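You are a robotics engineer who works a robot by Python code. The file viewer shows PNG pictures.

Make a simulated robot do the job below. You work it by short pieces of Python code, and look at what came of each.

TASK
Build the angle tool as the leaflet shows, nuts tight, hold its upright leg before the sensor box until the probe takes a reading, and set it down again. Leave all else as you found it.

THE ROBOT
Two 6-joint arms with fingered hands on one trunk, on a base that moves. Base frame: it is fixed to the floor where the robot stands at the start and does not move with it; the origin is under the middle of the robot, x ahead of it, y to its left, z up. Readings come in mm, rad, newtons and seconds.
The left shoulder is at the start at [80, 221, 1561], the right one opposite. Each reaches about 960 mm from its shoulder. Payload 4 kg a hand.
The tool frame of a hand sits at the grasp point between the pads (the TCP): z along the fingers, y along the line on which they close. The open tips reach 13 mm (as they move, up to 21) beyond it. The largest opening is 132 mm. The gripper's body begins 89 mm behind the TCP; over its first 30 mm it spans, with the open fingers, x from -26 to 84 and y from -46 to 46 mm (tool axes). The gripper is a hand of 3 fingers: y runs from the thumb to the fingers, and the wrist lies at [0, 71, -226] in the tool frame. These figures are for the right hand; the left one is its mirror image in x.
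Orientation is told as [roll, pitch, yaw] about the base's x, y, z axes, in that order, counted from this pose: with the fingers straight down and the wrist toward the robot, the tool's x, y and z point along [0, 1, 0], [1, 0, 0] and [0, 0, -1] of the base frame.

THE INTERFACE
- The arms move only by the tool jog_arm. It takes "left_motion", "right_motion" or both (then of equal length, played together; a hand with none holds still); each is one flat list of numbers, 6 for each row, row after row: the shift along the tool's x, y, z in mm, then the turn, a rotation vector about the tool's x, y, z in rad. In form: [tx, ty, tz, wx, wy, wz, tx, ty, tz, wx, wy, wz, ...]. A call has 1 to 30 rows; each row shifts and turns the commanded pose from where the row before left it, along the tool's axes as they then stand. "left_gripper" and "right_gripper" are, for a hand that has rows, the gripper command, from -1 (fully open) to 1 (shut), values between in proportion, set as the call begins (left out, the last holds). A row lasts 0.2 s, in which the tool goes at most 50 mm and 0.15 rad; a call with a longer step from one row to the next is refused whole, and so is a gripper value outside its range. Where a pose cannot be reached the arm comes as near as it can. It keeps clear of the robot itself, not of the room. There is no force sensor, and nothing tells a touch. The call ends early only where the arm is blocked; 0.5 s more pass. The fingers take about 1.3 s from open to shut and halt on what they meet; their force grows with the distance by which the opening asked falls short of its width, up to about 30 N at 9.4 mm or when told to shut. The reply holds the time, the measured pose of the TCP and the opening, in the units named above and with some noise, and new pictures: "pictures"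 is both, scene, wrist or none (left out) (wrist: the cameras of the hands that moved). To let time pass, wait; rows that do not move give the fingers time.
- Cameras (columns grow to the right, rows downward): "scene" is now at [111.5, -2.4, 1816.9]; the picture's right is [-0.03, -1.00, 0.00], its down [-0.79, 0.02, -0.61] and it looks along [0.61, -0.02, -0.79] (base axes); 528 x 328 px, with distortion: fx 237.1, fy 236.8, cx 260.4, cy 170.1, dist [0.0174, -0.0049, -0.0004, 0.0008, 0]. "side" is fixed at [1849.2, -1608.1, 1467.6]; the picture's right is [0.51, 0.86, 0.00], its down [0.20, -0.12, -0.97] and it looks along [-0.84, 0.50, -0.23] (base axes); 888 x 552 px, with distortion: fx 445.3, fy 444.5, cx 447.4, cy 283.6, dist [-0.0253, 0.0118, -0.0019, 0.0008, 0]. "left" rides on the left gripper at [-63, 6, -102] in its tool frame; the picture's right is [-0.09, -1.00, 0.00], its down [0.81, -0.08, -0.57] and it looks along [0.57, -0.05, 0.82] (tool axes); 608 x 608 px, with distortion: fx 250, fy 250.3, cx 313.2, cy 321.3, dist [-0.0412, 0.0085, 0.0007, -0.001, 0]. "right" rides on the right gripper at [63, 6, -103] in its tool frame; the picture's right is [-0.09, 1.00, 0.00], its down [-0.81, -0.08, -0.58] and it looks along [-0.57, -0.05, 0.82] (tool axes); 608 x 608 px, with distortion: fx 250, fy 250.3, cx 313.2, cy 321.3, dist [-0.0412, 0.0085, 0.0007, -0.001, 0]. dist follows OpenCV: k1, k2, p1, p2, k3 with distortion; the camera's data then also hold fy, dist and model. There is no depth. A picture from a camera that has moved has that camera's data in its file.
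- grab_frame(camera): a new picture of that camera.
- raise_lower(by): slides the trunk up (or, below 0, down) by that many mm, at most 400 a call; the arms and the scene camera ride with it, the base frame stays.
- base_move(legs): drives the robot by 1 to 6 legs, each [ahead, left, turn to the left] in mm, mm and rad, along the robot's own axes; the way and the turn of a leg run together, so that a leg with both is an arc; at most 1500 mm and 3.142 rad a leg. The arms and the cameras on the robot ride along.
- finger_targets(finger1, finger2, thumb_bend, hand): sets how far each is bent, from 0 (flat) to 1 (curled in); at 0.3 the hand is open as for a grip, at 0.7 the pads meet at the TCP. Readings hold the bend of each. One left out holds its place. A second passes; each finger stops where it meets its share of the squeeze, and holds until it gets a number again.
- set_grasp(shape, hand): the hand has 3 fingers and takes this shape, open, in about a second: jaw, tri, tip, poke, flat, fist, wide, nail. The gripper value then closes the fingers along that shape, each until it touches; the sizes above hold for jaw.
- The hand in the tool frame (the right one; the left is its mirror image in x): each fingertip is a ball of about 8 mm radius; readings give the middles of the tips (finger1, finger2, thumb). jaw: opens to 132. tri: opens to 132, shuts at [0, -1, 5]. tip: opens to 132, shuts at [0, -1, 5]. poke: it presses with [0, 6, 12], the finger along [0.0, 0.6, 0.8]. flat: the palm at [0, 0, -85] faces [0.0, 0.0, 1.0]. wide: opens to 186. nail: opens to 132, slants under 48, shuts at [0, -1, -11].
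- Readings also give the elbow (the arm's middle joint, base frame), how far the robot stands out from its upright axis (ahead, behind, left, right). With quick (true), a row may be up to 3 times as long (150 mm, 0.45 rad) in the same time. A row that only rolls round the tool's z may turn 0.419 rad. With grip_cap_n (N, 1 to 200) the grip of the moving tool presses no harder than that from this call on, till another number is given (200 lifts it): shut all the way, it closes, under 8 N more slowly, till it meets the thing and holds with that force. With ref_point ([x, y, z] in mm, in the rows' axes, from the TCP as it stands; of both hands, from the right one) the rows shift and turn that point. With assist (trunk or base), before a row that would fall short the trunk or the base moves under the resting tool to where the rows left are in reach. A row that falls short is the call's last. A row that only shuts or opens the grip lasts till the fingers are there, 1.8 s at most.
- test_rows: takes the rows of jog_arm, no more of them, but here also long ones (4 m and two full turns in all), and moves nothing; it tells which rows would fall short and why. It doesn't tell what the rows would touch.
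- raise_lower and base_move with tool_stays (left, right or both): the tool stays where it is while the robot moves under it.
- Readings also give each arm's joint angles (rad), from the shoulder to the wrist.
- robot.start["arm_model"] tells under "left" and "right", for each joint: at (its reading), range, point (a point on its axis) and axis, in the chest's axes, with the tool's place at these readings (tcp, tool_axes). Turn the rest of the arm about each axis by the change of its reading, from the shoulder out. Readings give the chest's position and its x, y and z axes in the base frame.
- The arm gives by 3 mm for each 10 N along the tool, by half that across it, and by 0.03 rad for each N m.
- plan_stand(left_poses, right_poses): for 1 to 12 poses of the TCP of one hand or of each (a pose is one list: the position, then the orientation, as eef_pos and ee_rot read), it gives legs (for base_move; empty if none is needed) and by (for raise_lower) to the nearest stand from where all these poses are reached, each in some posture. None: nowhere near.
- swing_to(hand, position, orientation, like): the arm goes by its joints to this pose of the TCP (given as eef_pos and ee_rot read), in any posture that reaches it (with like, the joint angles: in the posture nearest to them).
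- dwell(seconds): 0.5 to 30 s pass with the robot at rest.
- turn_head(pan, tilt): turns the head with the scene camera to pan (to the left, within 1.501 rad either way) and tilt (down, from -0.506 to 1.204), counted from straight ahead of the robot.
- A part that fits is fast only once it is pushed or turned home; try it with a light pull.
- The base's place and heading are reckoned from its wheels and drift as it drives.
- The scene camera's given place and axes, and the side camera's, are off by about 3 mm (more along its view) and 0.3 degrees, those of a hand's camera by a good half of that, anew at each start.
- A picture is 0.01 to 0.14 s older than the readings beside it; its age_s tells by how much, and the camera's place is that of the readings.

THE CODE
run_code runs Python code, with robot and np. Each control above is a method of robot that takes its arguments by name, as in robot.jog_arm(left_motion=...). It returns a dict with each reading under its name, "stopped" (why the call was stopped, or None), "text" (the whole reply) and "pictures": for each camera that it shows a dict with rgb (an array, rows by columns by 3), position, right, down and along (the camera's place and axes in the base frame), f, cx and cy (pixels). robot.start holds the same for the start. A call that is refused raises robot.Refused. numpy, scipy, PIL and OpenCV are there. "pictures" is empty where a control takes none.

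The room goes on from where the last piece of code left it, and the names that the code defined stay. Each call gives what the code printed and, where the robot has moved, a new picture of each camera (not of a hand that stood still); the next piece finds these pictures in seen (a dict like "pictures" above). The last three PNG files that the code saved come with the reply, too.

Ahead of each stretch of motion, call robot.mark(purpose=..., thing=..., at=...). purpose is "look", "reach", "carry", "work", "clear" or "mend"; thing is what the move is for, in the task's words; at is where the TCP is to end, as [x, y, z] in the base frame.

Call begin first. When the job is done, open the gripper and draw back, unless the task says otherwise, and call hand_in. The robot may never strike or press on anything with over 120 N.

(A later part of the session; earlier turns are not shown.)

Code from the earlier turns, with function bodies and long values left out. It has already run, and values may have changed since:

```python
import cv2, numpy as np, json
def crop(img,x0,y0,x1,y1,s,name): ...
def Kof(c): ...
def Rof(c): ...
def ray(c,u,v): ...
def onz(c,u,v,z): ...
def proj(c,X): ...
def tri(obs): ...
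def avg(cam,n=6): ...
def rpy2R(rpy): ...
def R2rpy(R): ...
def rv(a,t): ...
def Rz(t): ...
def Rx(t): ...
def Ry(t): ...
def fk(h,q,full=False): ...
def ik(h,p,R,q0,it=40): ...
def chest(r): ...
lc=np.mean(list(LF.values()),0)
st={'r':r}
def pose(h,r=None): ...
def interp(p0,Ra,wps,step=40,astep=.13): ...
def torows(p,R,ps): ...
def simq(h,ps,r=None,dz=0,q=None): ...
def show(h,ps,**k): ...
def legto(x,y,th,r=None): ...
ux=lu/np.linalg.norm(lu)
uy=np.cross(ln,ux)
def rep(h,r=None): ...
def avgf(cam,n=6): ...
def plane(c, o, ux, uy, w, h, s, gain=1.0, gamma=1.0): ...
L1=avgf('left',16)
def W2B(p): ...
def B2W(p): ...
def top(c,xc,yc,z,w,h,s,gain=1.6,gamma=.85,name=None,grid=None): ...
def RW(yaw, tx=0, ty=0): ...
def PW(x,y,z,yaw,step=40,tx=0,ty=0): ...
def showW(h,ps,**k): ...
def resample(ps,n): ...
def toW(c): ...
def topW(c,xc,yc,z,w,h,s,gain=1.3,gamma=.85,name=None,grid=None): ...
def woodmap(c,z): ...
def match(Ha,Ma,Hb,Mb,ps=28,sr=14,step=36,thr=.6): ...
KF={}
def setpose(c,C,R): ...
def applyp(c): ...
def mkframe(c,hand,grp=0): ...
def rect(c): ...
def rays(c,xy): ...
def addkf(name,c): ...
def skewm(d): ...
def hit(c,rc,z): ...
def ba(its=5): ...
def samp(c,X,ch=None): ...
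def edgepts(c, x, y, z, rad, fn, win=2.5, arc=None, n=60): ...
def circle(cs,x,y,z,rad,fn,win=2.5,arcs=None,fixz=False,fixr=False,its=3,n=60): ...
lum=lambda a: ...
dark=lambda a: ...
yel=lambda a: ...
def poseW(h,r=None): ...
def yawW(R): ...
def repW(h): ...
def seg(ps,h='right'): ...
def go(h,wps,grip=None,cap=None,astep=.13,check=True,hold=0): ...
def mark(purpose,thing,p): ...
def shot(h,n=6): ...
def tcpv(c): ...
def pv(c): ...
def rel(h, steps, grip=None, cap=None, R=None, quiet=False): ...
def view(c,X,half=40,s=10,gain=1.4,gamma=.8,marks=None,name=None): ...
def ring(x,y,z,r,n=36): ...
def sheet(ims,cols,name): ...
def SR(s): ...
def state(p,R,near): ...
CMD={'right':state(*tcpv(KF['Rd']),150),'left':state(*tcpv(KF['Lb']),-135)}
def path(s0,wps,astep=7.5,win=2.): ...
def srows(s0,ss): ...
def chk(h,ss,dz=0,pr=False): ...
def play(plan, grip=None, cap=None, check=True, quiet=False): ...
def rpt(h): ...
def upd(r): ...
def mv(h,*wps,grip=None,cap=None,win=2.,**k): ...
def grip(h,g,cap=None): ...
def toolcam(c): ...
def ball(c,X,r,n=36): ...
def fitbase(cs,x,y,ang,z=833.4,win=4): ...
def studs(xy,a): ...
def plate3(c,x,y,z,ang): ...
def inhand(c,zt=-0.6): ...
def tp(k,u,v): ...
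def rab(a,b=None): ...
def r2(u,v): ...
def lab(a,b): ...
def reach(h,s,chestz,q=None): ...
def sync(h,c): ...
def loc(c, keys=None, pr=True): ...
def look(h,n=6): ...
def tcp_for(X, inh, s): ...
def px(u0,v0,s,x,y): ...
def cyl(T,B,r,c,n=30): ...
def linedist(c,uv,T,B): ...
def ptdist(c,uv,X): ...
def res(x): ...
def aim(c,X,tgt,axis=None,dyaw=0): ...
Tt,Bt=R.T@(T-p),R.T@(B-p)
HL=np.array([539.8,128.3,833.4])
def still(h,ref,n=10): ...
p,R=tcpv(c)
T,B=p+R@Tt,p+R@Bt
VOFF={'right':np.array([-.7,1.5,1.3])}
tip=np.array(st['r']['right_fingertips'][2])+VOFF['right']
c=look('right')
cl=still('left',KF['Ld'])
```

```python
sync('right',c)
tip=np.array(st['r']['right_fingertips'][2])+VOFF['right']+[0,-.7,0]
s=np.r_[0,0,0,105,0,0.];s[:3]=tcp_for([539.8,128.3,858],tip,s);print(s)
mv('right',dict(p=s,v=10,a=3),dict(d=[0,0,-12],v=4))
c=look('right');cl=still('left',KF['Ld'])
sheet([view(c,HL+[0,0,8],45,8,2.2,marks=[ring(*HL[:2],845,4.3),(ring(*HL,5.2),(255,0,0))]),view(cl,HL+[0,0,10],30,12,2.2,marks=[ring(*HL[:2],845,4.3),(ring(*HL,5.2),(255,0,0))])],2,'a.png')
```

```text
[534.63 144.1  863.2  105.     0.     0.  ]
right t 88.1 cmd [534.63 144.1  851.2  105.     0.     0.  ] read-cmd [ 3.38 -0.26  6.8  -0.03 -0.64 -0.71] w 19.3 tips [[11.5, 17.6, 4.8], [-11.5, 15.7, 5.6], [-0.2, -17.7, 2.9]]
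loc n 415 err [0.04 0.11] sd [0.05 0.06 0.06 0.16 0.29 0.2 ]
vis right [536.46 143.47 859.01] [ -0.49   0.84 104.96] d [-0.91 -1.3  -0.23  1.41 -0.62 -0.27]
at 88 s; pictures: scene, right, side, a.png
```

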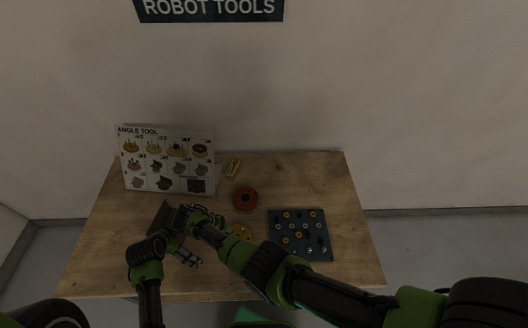

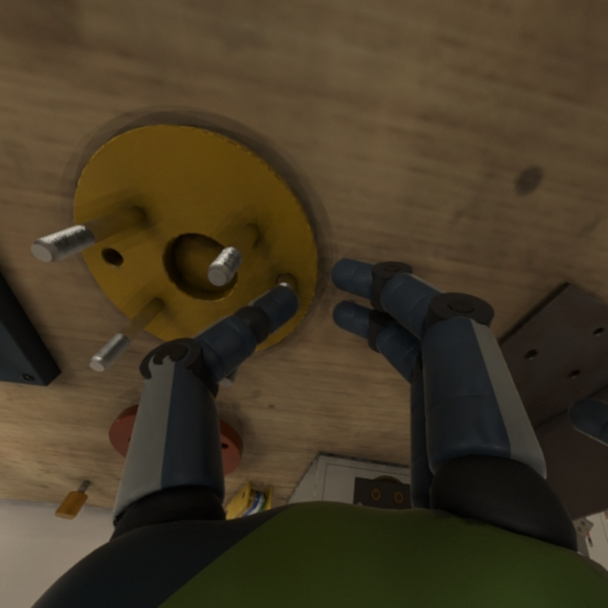

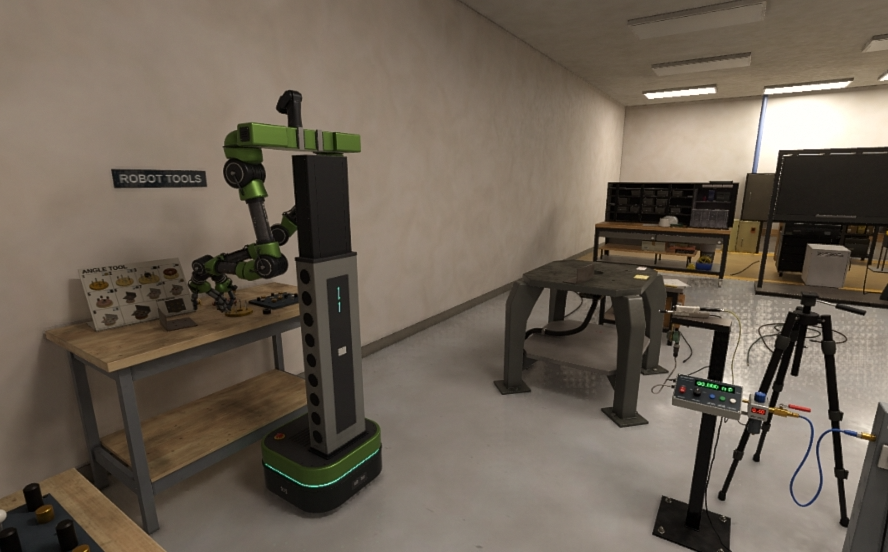

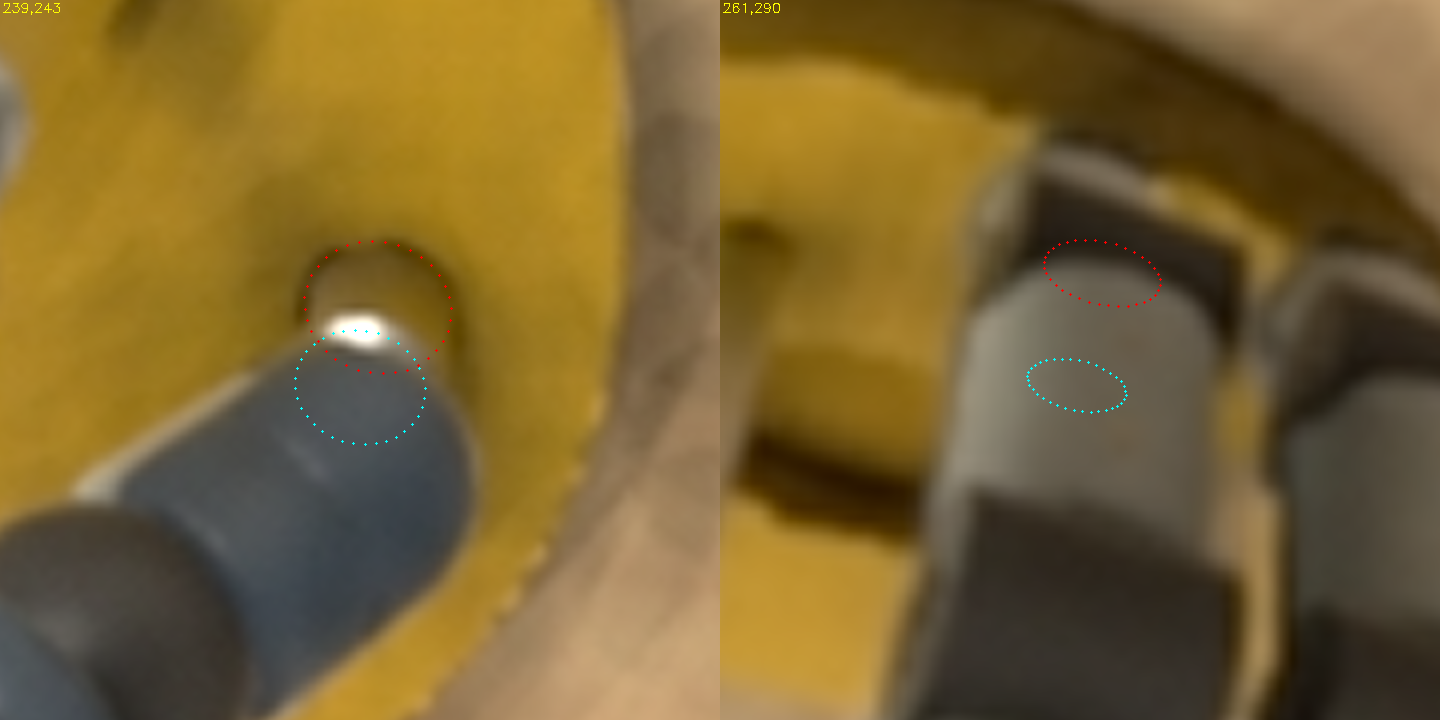

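```python
def leaf(x,y,w,h,s): return plane(L1,lc+(x/3.4-220)*ux+(150-y/3.4)*uy,ux,-uy,w/3.4,h/3.4,s*3.4,1.9)
sheet([leaf(720,170,330,250,2.4),leaf(1080,170,330,250,2.4),leaf(30,480,330,250,2.4),leaf(385,170,330,250,2.4)],2,'a.png')
sheet([leaf(470,735,330,265,2.4),leaf(40,760,330,240,2.4),leaf(1090,470,330,250,2.4),np.hstack([leaf(600,120,115,70,2.4*1.4),leaf(255,730,115,70,2.4*1.4)])],2,'b.png')
```

```text
at 88 s; pictures: a.png, b.png
```

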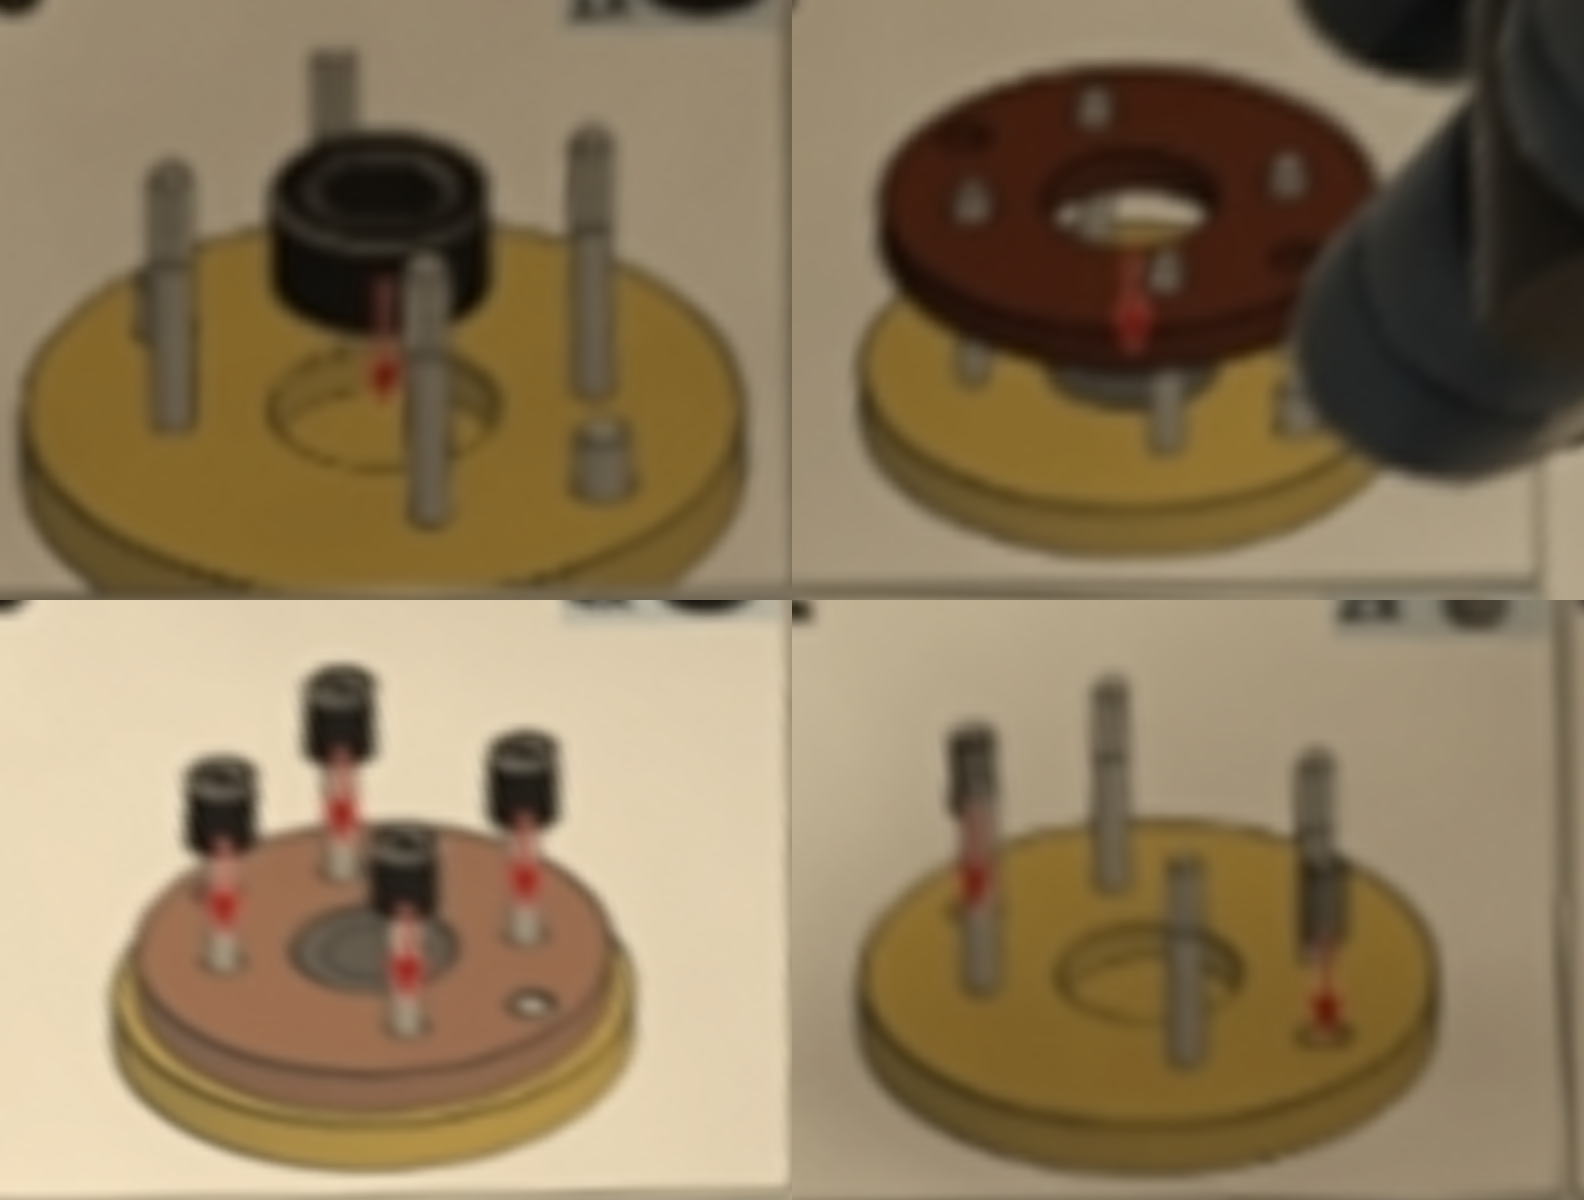

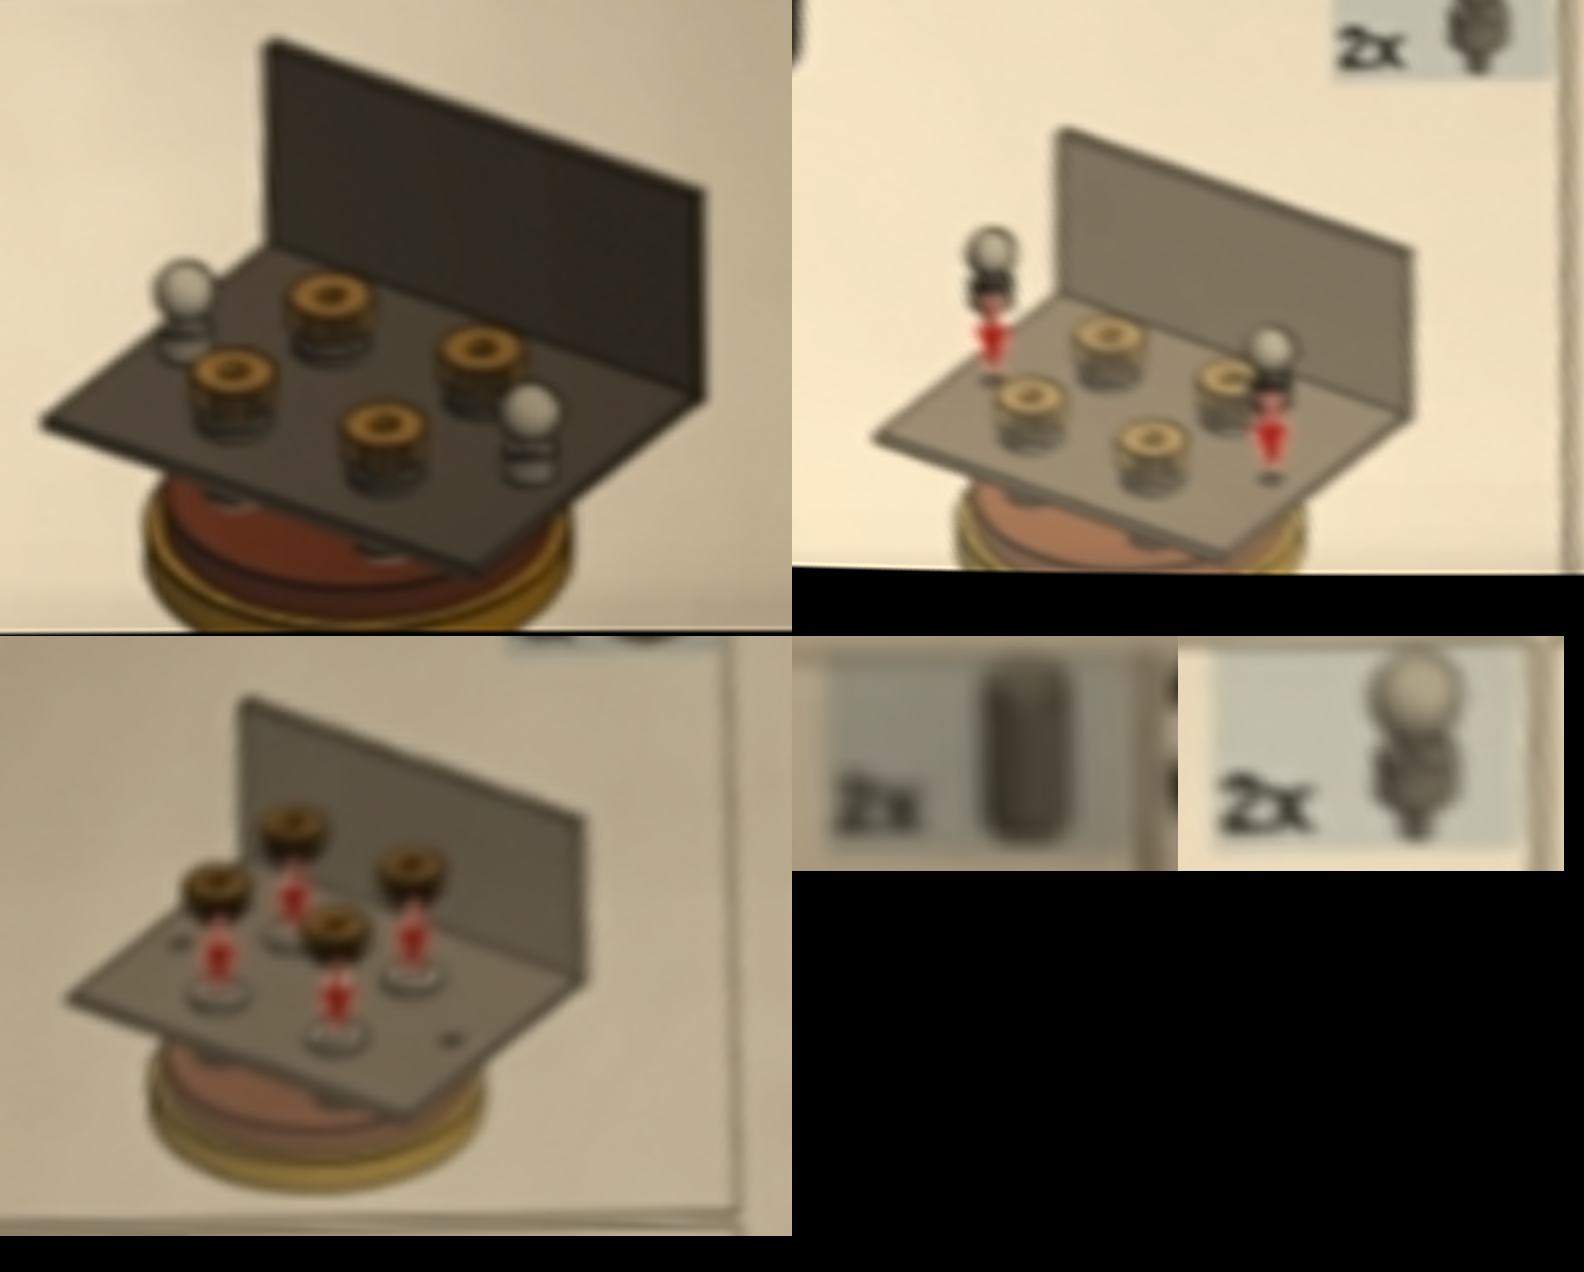

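```python
DA=np.array([480.4,-147.2,845])
s=np.r_[0,0,0,176,0,0.];s[:3]=tcp_for(DA,[-7.1,1.6,6.3],s);print(s)
mark('reach','dowel pin',s[:3])
mv('right',dict(z=912,v=22),dict(p=[520,20,915,140]),dict(p=[s[0],s[1],885,176]),dict(z=858,v=13),grip=0.72,cap=8)
c=look('right');d=circle(c,*DA,5,dark,fixz=True,fixr=True);print(d)
sheet([view(c,DA,50,7,2.5,marks=[ring(*d[:3],5)])],1,'a.png')
```

```text
[ 481.5  -154.39  851.3   176.      0.      0.  ]
right t 91.9 cmd [ 481.5  -154.39  858.    176.      0.      0.  ] read-cmd [ 1.71 -1.67  0.4   0.24  0.21 -0.24] w 17.9 tips [[11.5, 17.6, 4.8], [-12.5, 17.2, 4.9], [0.4, -18.2, 4.1]]
loc n 111 err [0.08 0.11] sd [0.12 0.13 0.14 0.67 0.37 0.37]
vis right [ 482.22 -154.72  859.56] [ -0.16   0.38 176.12] d [ 1.2   0.03  1.04 -0.02  0.04  1.55]
[ 480.72 -147.06  845.      5.      0.12   60.  ]
at 92 s; pictures: scene, right, side, a.png
```

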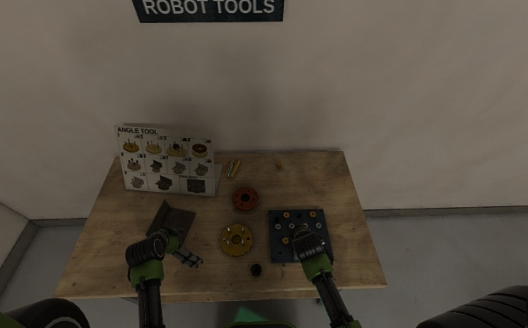

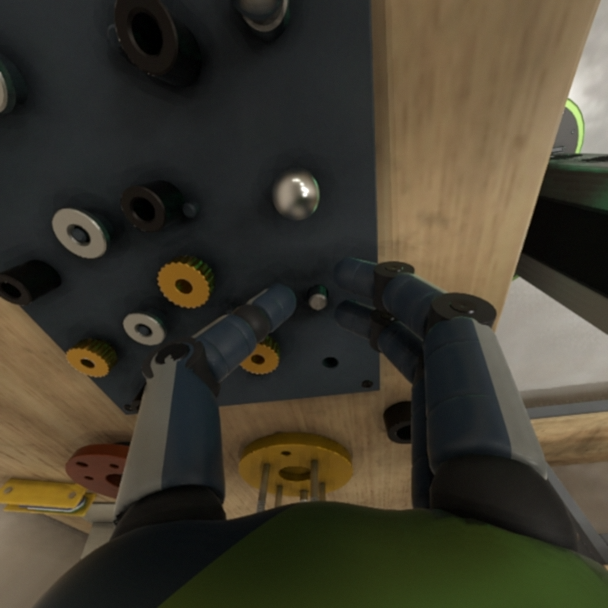

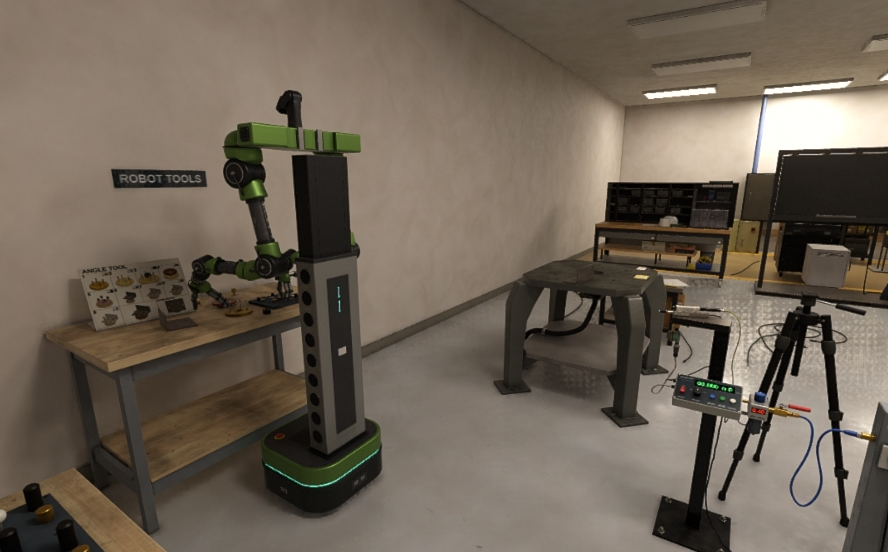

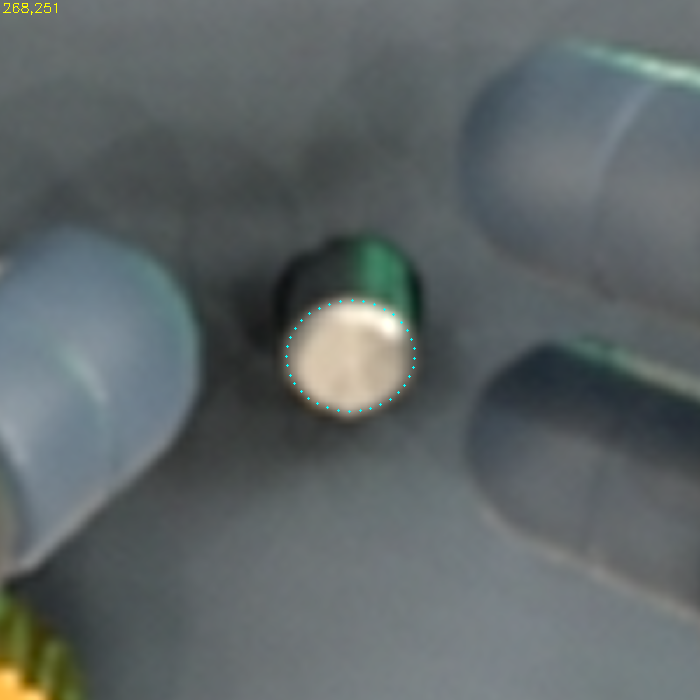

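```python
sync('right',c)
s=np.r_[0,0,0,176,0,0.];s[:3]=tcp_for([480.6,-147.1,845],[-7.1,1.6,6.1],s)
mv('right',dict(p=s,v=4))
upd(robot.finger_targets(finger2=0.70,thumb_bend=0.70,hand='right'));rpt('right');print(st['r']['right_bend'])
c=look('right');pg=tcpv(c)[0];im1=view(toolcam(c),np.array([-7,2,8.]),50,7,2.5)
sheet([im1],1,'a.png')
```

```text
right t 93.1 cmd [ 481.7  -154.29  851.1   176.      0.      0.  ] read-cmd [ 0.85 -1.53 -0.4   0.07  0.01  0.11] w 17.9 tips [[11.5, 17.6, 4.8], [-12.5, 17.2, 4.9], [0.4, -18.2, 4.1]]
right t 94.6 cmd [ 481.7  -154.29  851.1   176.      0.      0.  ] read-cmd [ 2.5  -0.37  0.3   0.07  0.22 -0.13] w 19.9 tips [[11.5, 17.6, 4.8], [-12.3, 11.9, 5.9], [-0.2, -15.9, 5.2]]
[0.64, 0.68, 0.67]
loc n 106 err [0.08 0.12] sd [0.13 0.13 0.15 0.7  0.39 0.39]
vis right [ 483.25 -153.93  852.03] [ -0.13   0.18 176.13] d [-0.36  0.18  0.57  1.49 -0.4   1.22]
at 95 s; pictures: scene, right, side, a.png
```

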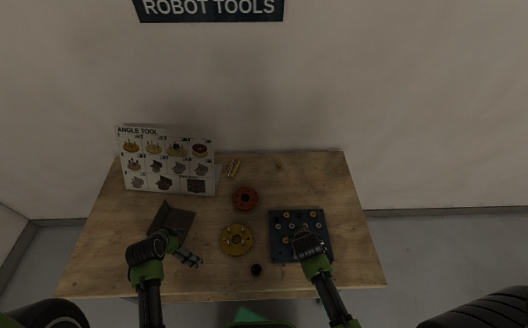

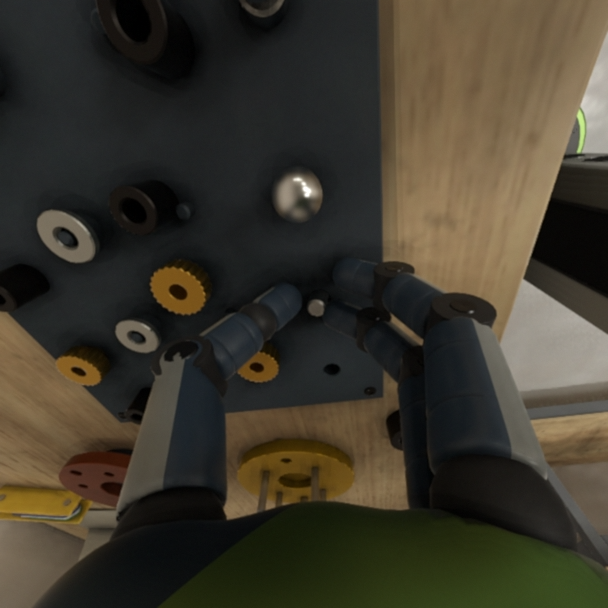

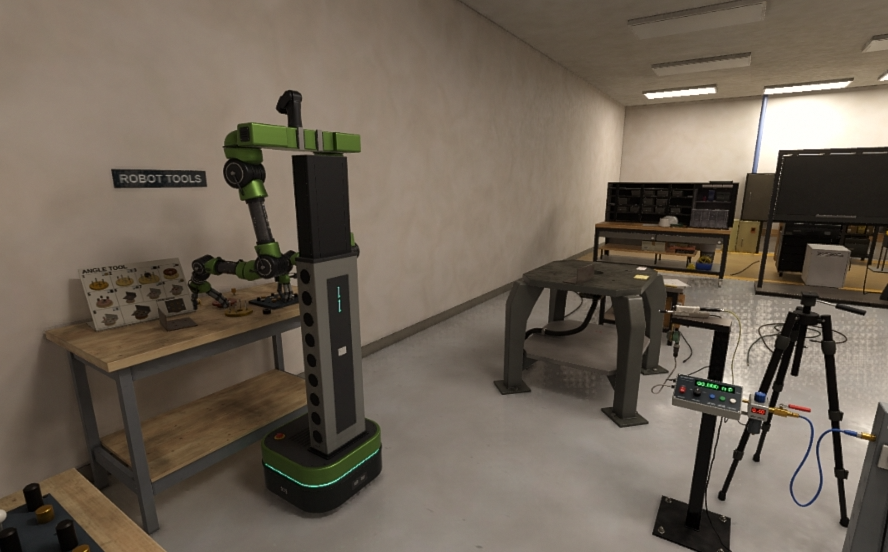

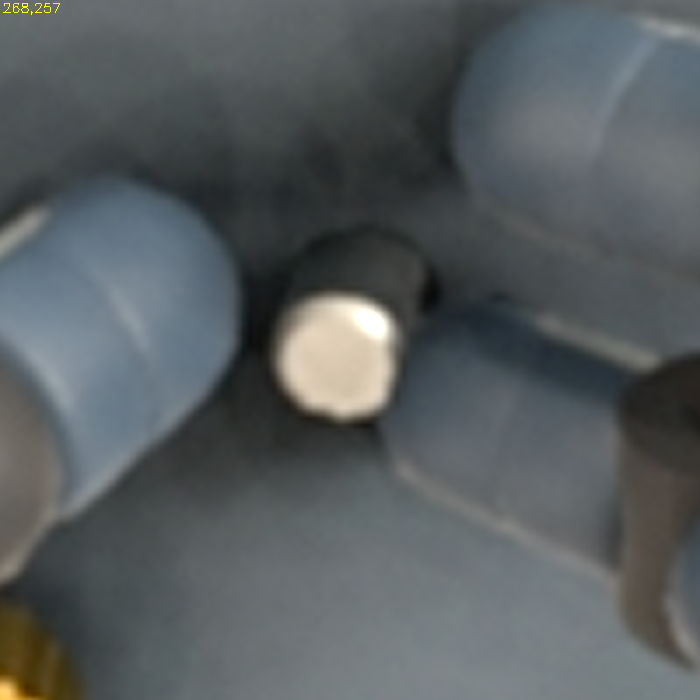

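```python
mv('right',dict(d=[-.8,0,1.3],v=2),win=1.)
c=look('right');pg=tcpv(c)[0];im1=view(toolcam(c),np.array([-7,2,8.]),50,7,2.5);print(st['r']['right_bend'])
sheet([im1],1,'a.png')
```

```text
right t 95.7 cmd [ 480.9  -154.29  852.4   176.      0.      0.  ] read-cmd [-0.12  0.45 -1.1   0.13  0.06  0.11] w 19.7 tips [[11.5, 17.6, 4.8], [-11.6, 6.9, 4.8], [-0.5, -14.8, 5.0]]
loc n 107 err [0.07 0.13] sd [0.13 0.13 0.15 0.7  0.38 0.38]
vis right [ 480.56 -153.91  852.11] [ -0.1   -0.05 176.15] d [ 0.67 -0.64  0.31  0.64 -0.55 -0.7 ]
[0.64, 0.7, 0.68]
at 96 s; pictures: scene, side, a.png
```

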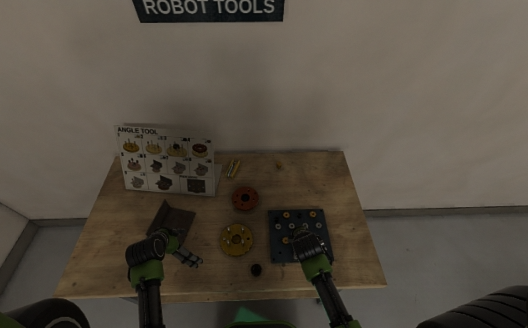

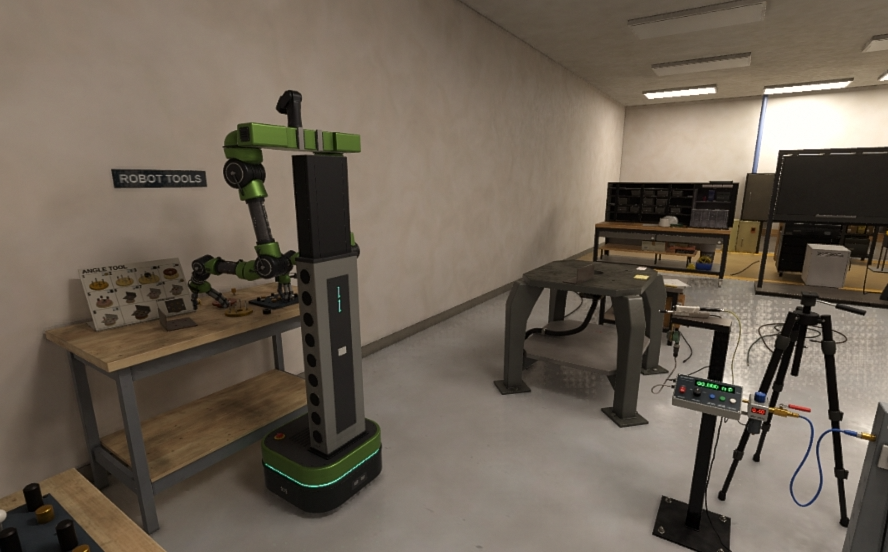

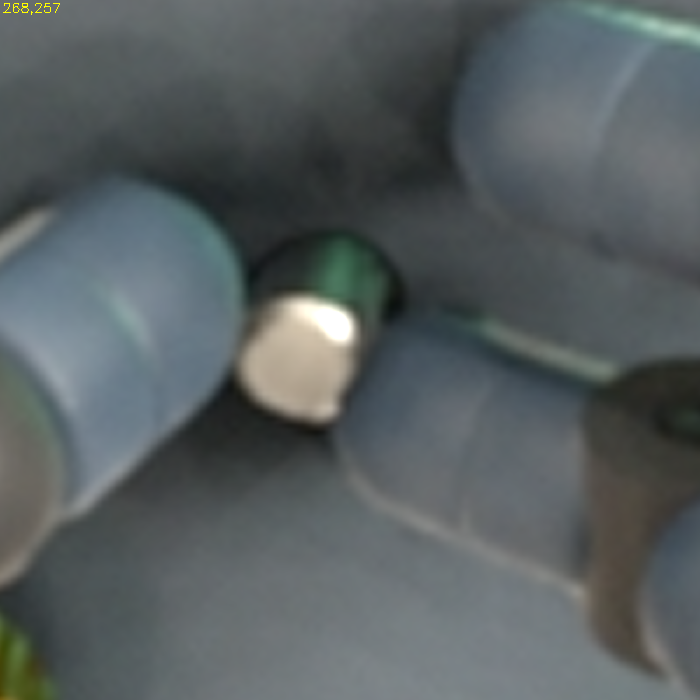

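```python
upd(robot.finger_targets(thumb_bend=0.72,hand='right'));rpt('right');print(st['r']['right_bend'])
c=look('right');pg=tcpv(c)[0];im1=view(toolcam(c),np.array([-7,2,8.]),50,7,2.5)
mark('carry','dowel pin',[540,25,851])
mv('right',dict(d=[0,0,6],v=4),win=1.)
c=look('right');im2=view(toolcam(c),np.array([-7,2,8.]),50,7,2.5)
sheet([im1,im2],2,'a.png')
```

```text
right t 96.7 cmd [ 480.9  -154.29  852.4   176.      0.      0.  ] read-cmd [ 2.24 -1.28 -0.9   0.13  0.19  0.22] w 10.9 tips [[11.5, 17.6, 4.8], [-11.9, 10.9, 5.8], [0.2, -6.5, 2.0]]
[0.64, 0.68, 0.73]
loc n 105 err [0.09 0.13] sd [0.13 0.13 0.15 0.71 0.39 0.4 ]
vis right [ 481.71 -154.31  852.16] [ -0.12  -0.08 176.1 ] d [-0.01  0.81  0.43 -0.15 -0.63  1.7 ]
right t 98.0 cmd [ 480.9  -154.29  858.4   176.      0.      0.  ] read-cmd [ 0.51 -0.69 -0.2   0.13  0.19  0.22] w 13.1 tips [[11.5, 17.6, 4.8], [-11.7, 6.7, 5.4], [-0.2, -8.5, 3.9]]
loc n 110 err [0.08 0.12] sd [0.13 0.13 0.15 0.7  0.39 0.38]
vis right [ 481.26 -154.19  856.81] [ -0.13  -0.16 176.13] d [ 1.    0.55  0.28 -0.3  -0.86 -1.17]
at 98 s; pictures: scene, right, side, a.png
```

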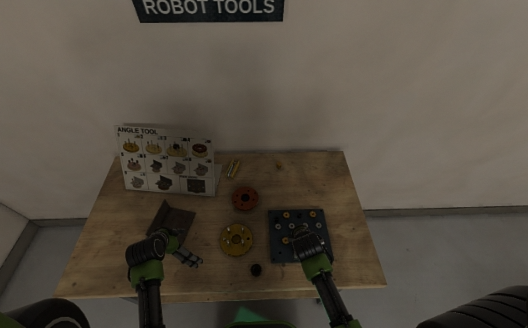

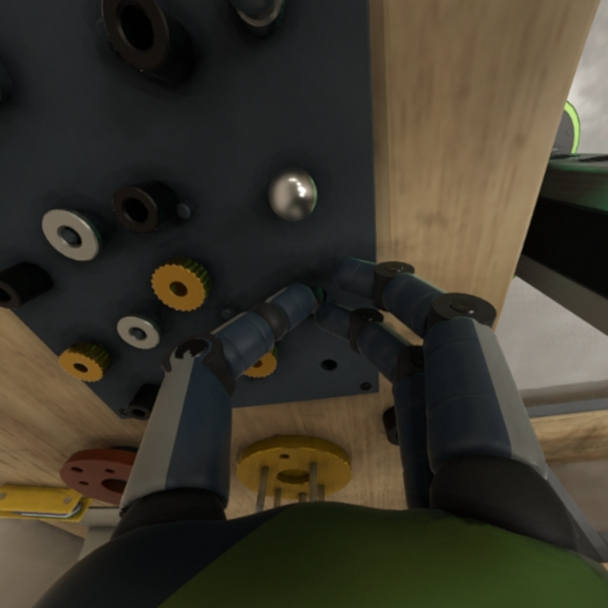

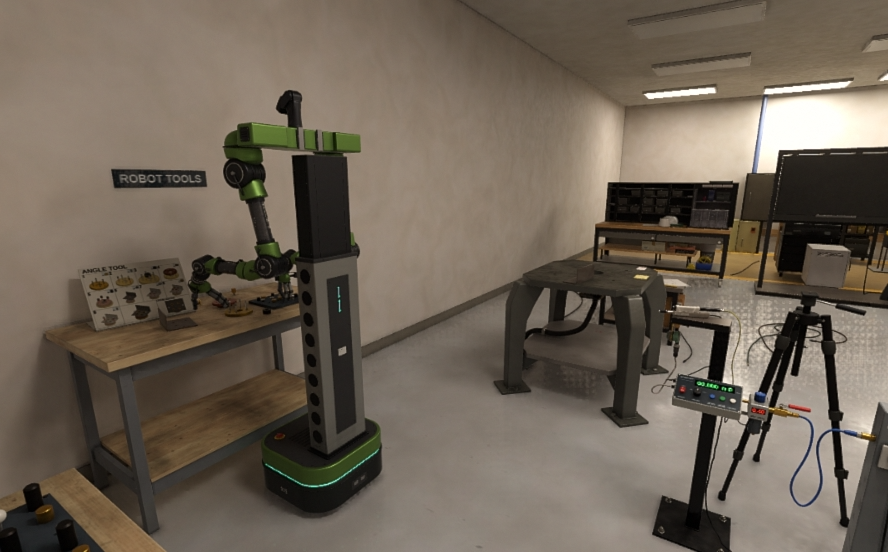

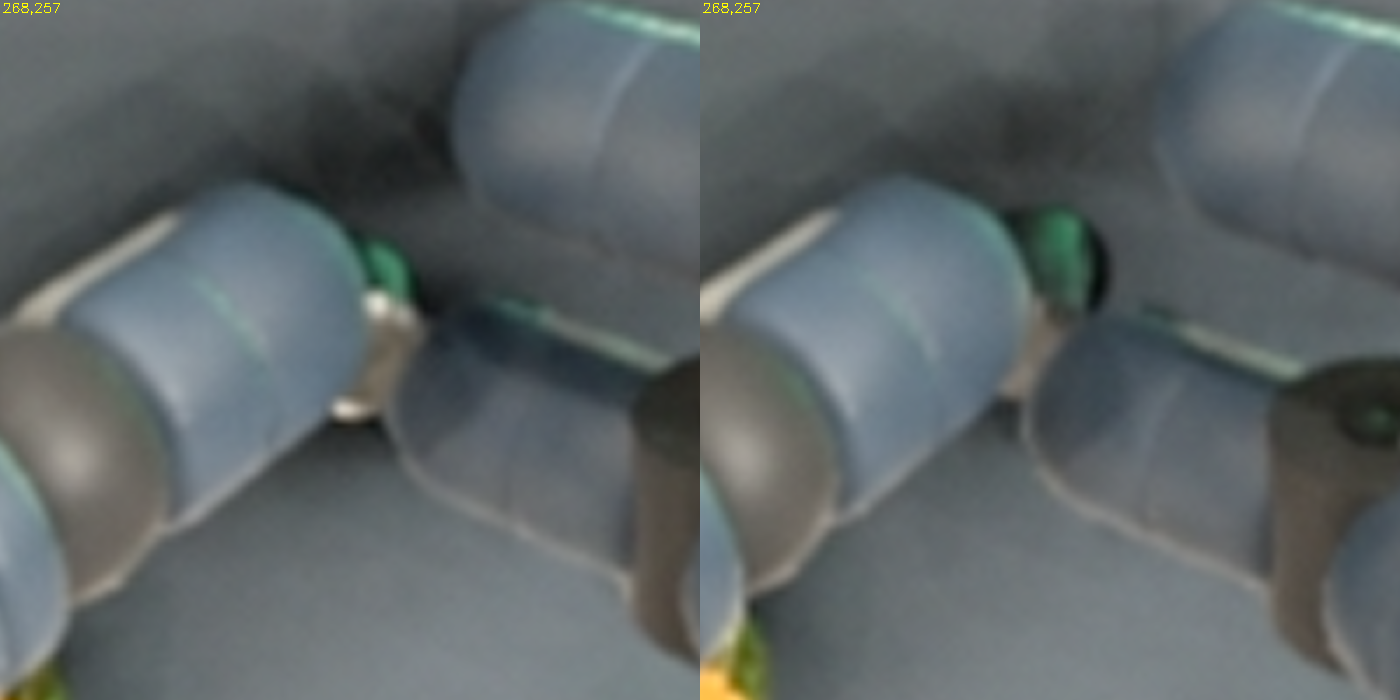

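```python
mark('mend','dowel pin',s[:3])
sync('right',c)
s=np.r_[0,0,0,176,0,0.];s[:3]=tcp_for([480.5,-147.1,845],[-7.1,1.0,5.0],s);print(s)
mv('right',dict(p=s+[0,0,5,0,0,0],v=1.2),dict(p=s,v=2.5),grip=0.73,cap=8,win=1.)
c=look('right');im1=view(toolcam(c),np.array([-7,2,8.]),50,7,2.5)
print(circle(c,*DA,5,dark,fixz=True,fixr=True))
sheet([im1],1,'a.png')
```

```text
[ 481.   -154.25  850.    176.      0.      0.  ]
right t 99.3 cmd [ 481.   -154.25  850.    176.      0.      0.  ] read-cmd [ 2.43  0.91  1.8  -0.27 -0.23 -0.04] w 17.6 tips [[11.5, 17.6, 4.8], [-11.7, 17.4, 4.7], [0.1, -18.1, 4.7]]
loc n 107 err [0.07 0.13] sd [0.13 0.13 0.15 0.69 0.37 0.39]
vis right [ 482.15 -154.01  851.31] [  0.29   0.13 175.76] d [-0.1  -1.11 -0.19  0.21 -1.74  0.42]
[ 480.42 -147.28  845.      5.      0.15   60.  ]
at 99 s; pictures: scene, right, side, a.png
```

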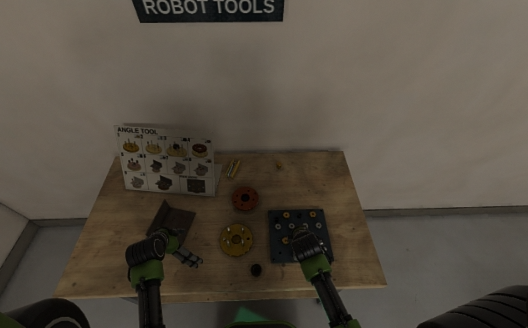

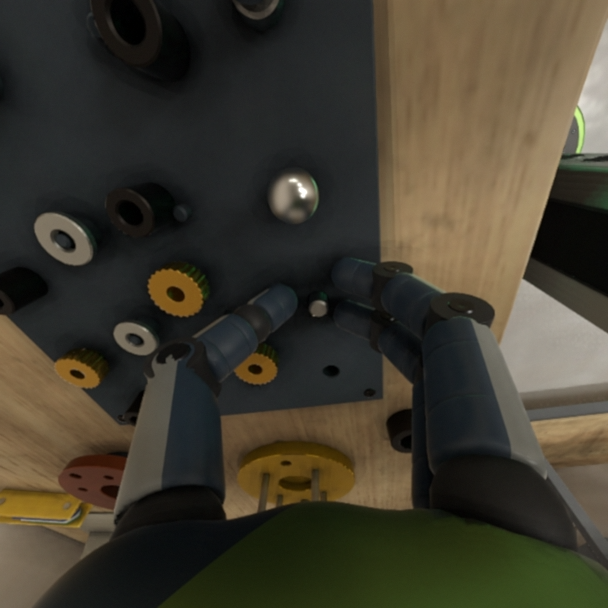

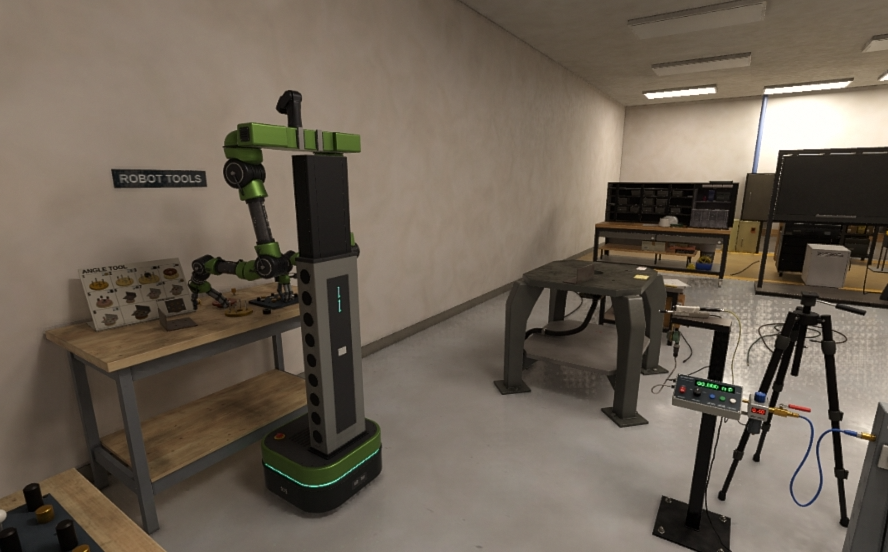

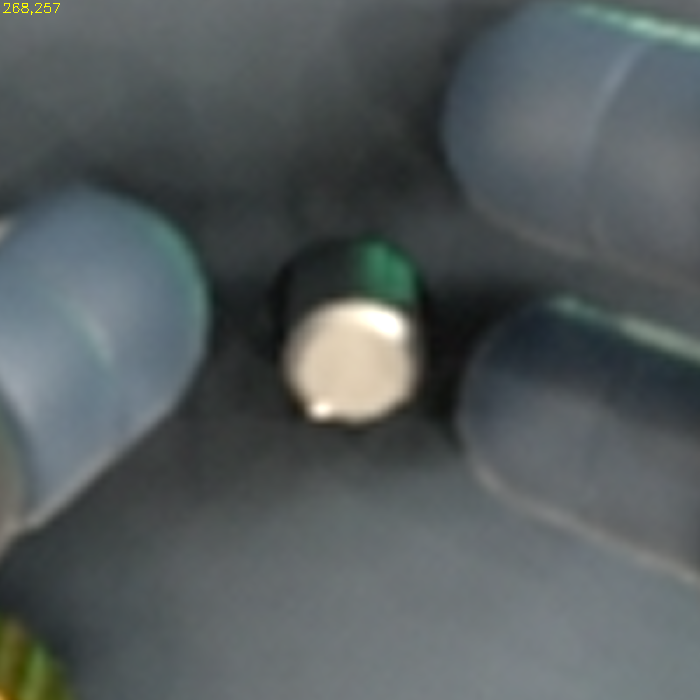

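```python
play({'right':[CMD['right']+[-1.2,0,.2,0,0,0]]*2},{'right':1},8,check=False);print(st['r']['right_bend'])
c=look('right');pg=tcpv(c)[0];im1=view(toolcam(c),np.array([-7,2,8.]),50,7,2.5)
sheet([im1],1,'a.png')
```

```text
right t 100.4 cmd [ 479.8  -154.25  850.2   176.      0.      0.  ] read-cmd [ 1.96  0.33  0.4  -0.27 -0.23  0.02] w 1.9 tips [[11.9, 6.3, 4.0], [-11.9, 11.5, 5.1], [-0.4, -8.2, 4.2]]
[0.71, 0.68, 0.71]
loc n 110 err [0.07 0.12] sd [0.12 0.12 0.15 0.67 0.37 0.37]
vis right [ 480.43 -154.38  851.03] [  0.27   0.12 175.75] d [-0.32  0.18 -0.29  0.4  -1.95  0.91]
at 100 s; pictures: scene, right, side, a.png
```

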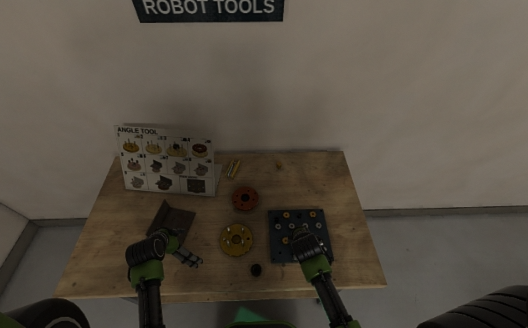

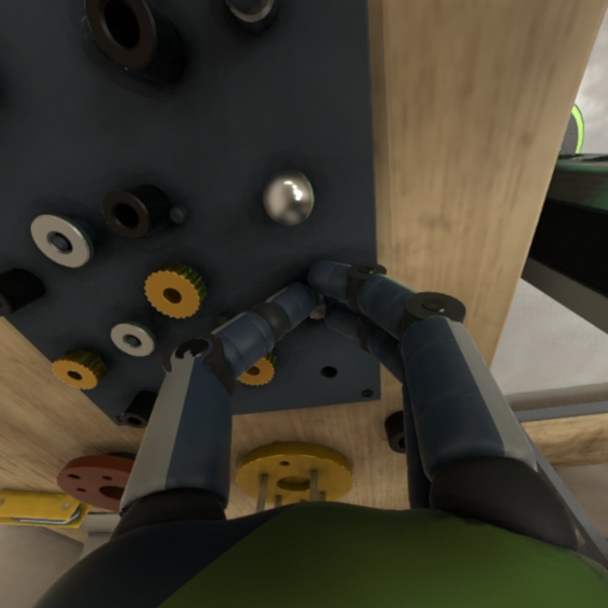

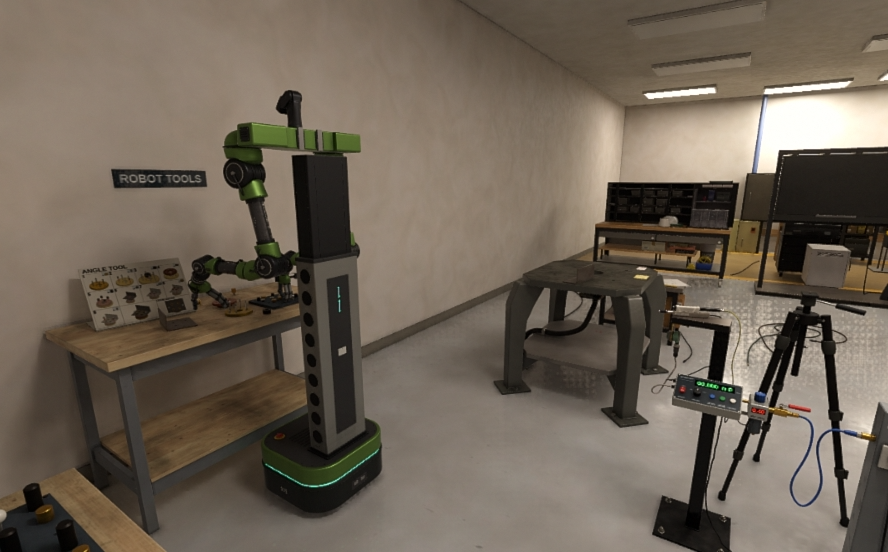

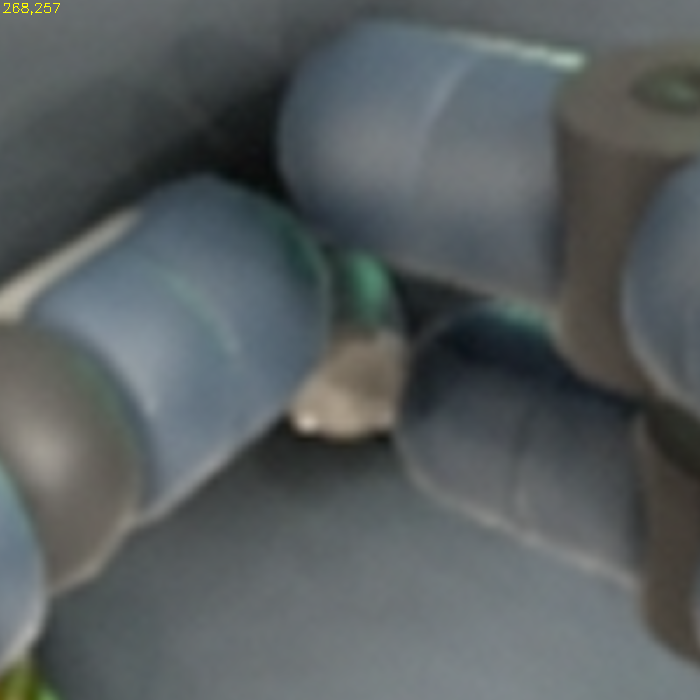

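```python
mark('carry','dowel pin',[540,25,851])
mv('right',dict(d=[0,0,21],v=5))
c=look('right');im2=view(toolcam(c),np.array([-7,2,8.]),50,7,2.5)
cl=still('left',KF['Ld'])
sheet([im2,view(cl,np.array([480.5,-147,858]),25,14,2.5)],2,'a.png')
```

```text
right t 102.5 cmd [ 479.8  -154.25  871.2   176.      0.      0.  ] read-cmd [ 0.72 -1.95  1.1  -0.27 -0.23  0.02] w 0.2 tips [[11.3, 4.1, 3.1], [-12.5, 6.5, 3.6], [0.7, -2.6, 2.3]]
loc n 124 err [0.09 0.15] sd [0.13 0.13 0.14 0.66 0.42 0.35]
vis right [ 480.03 -154.83  871.25] [  0.25   0.09 175.75] d [ 0.57 -0.52 -0.79  0.91  1.52 -0.69]
at 103 s; pictures: scene, right, side, a.png
```

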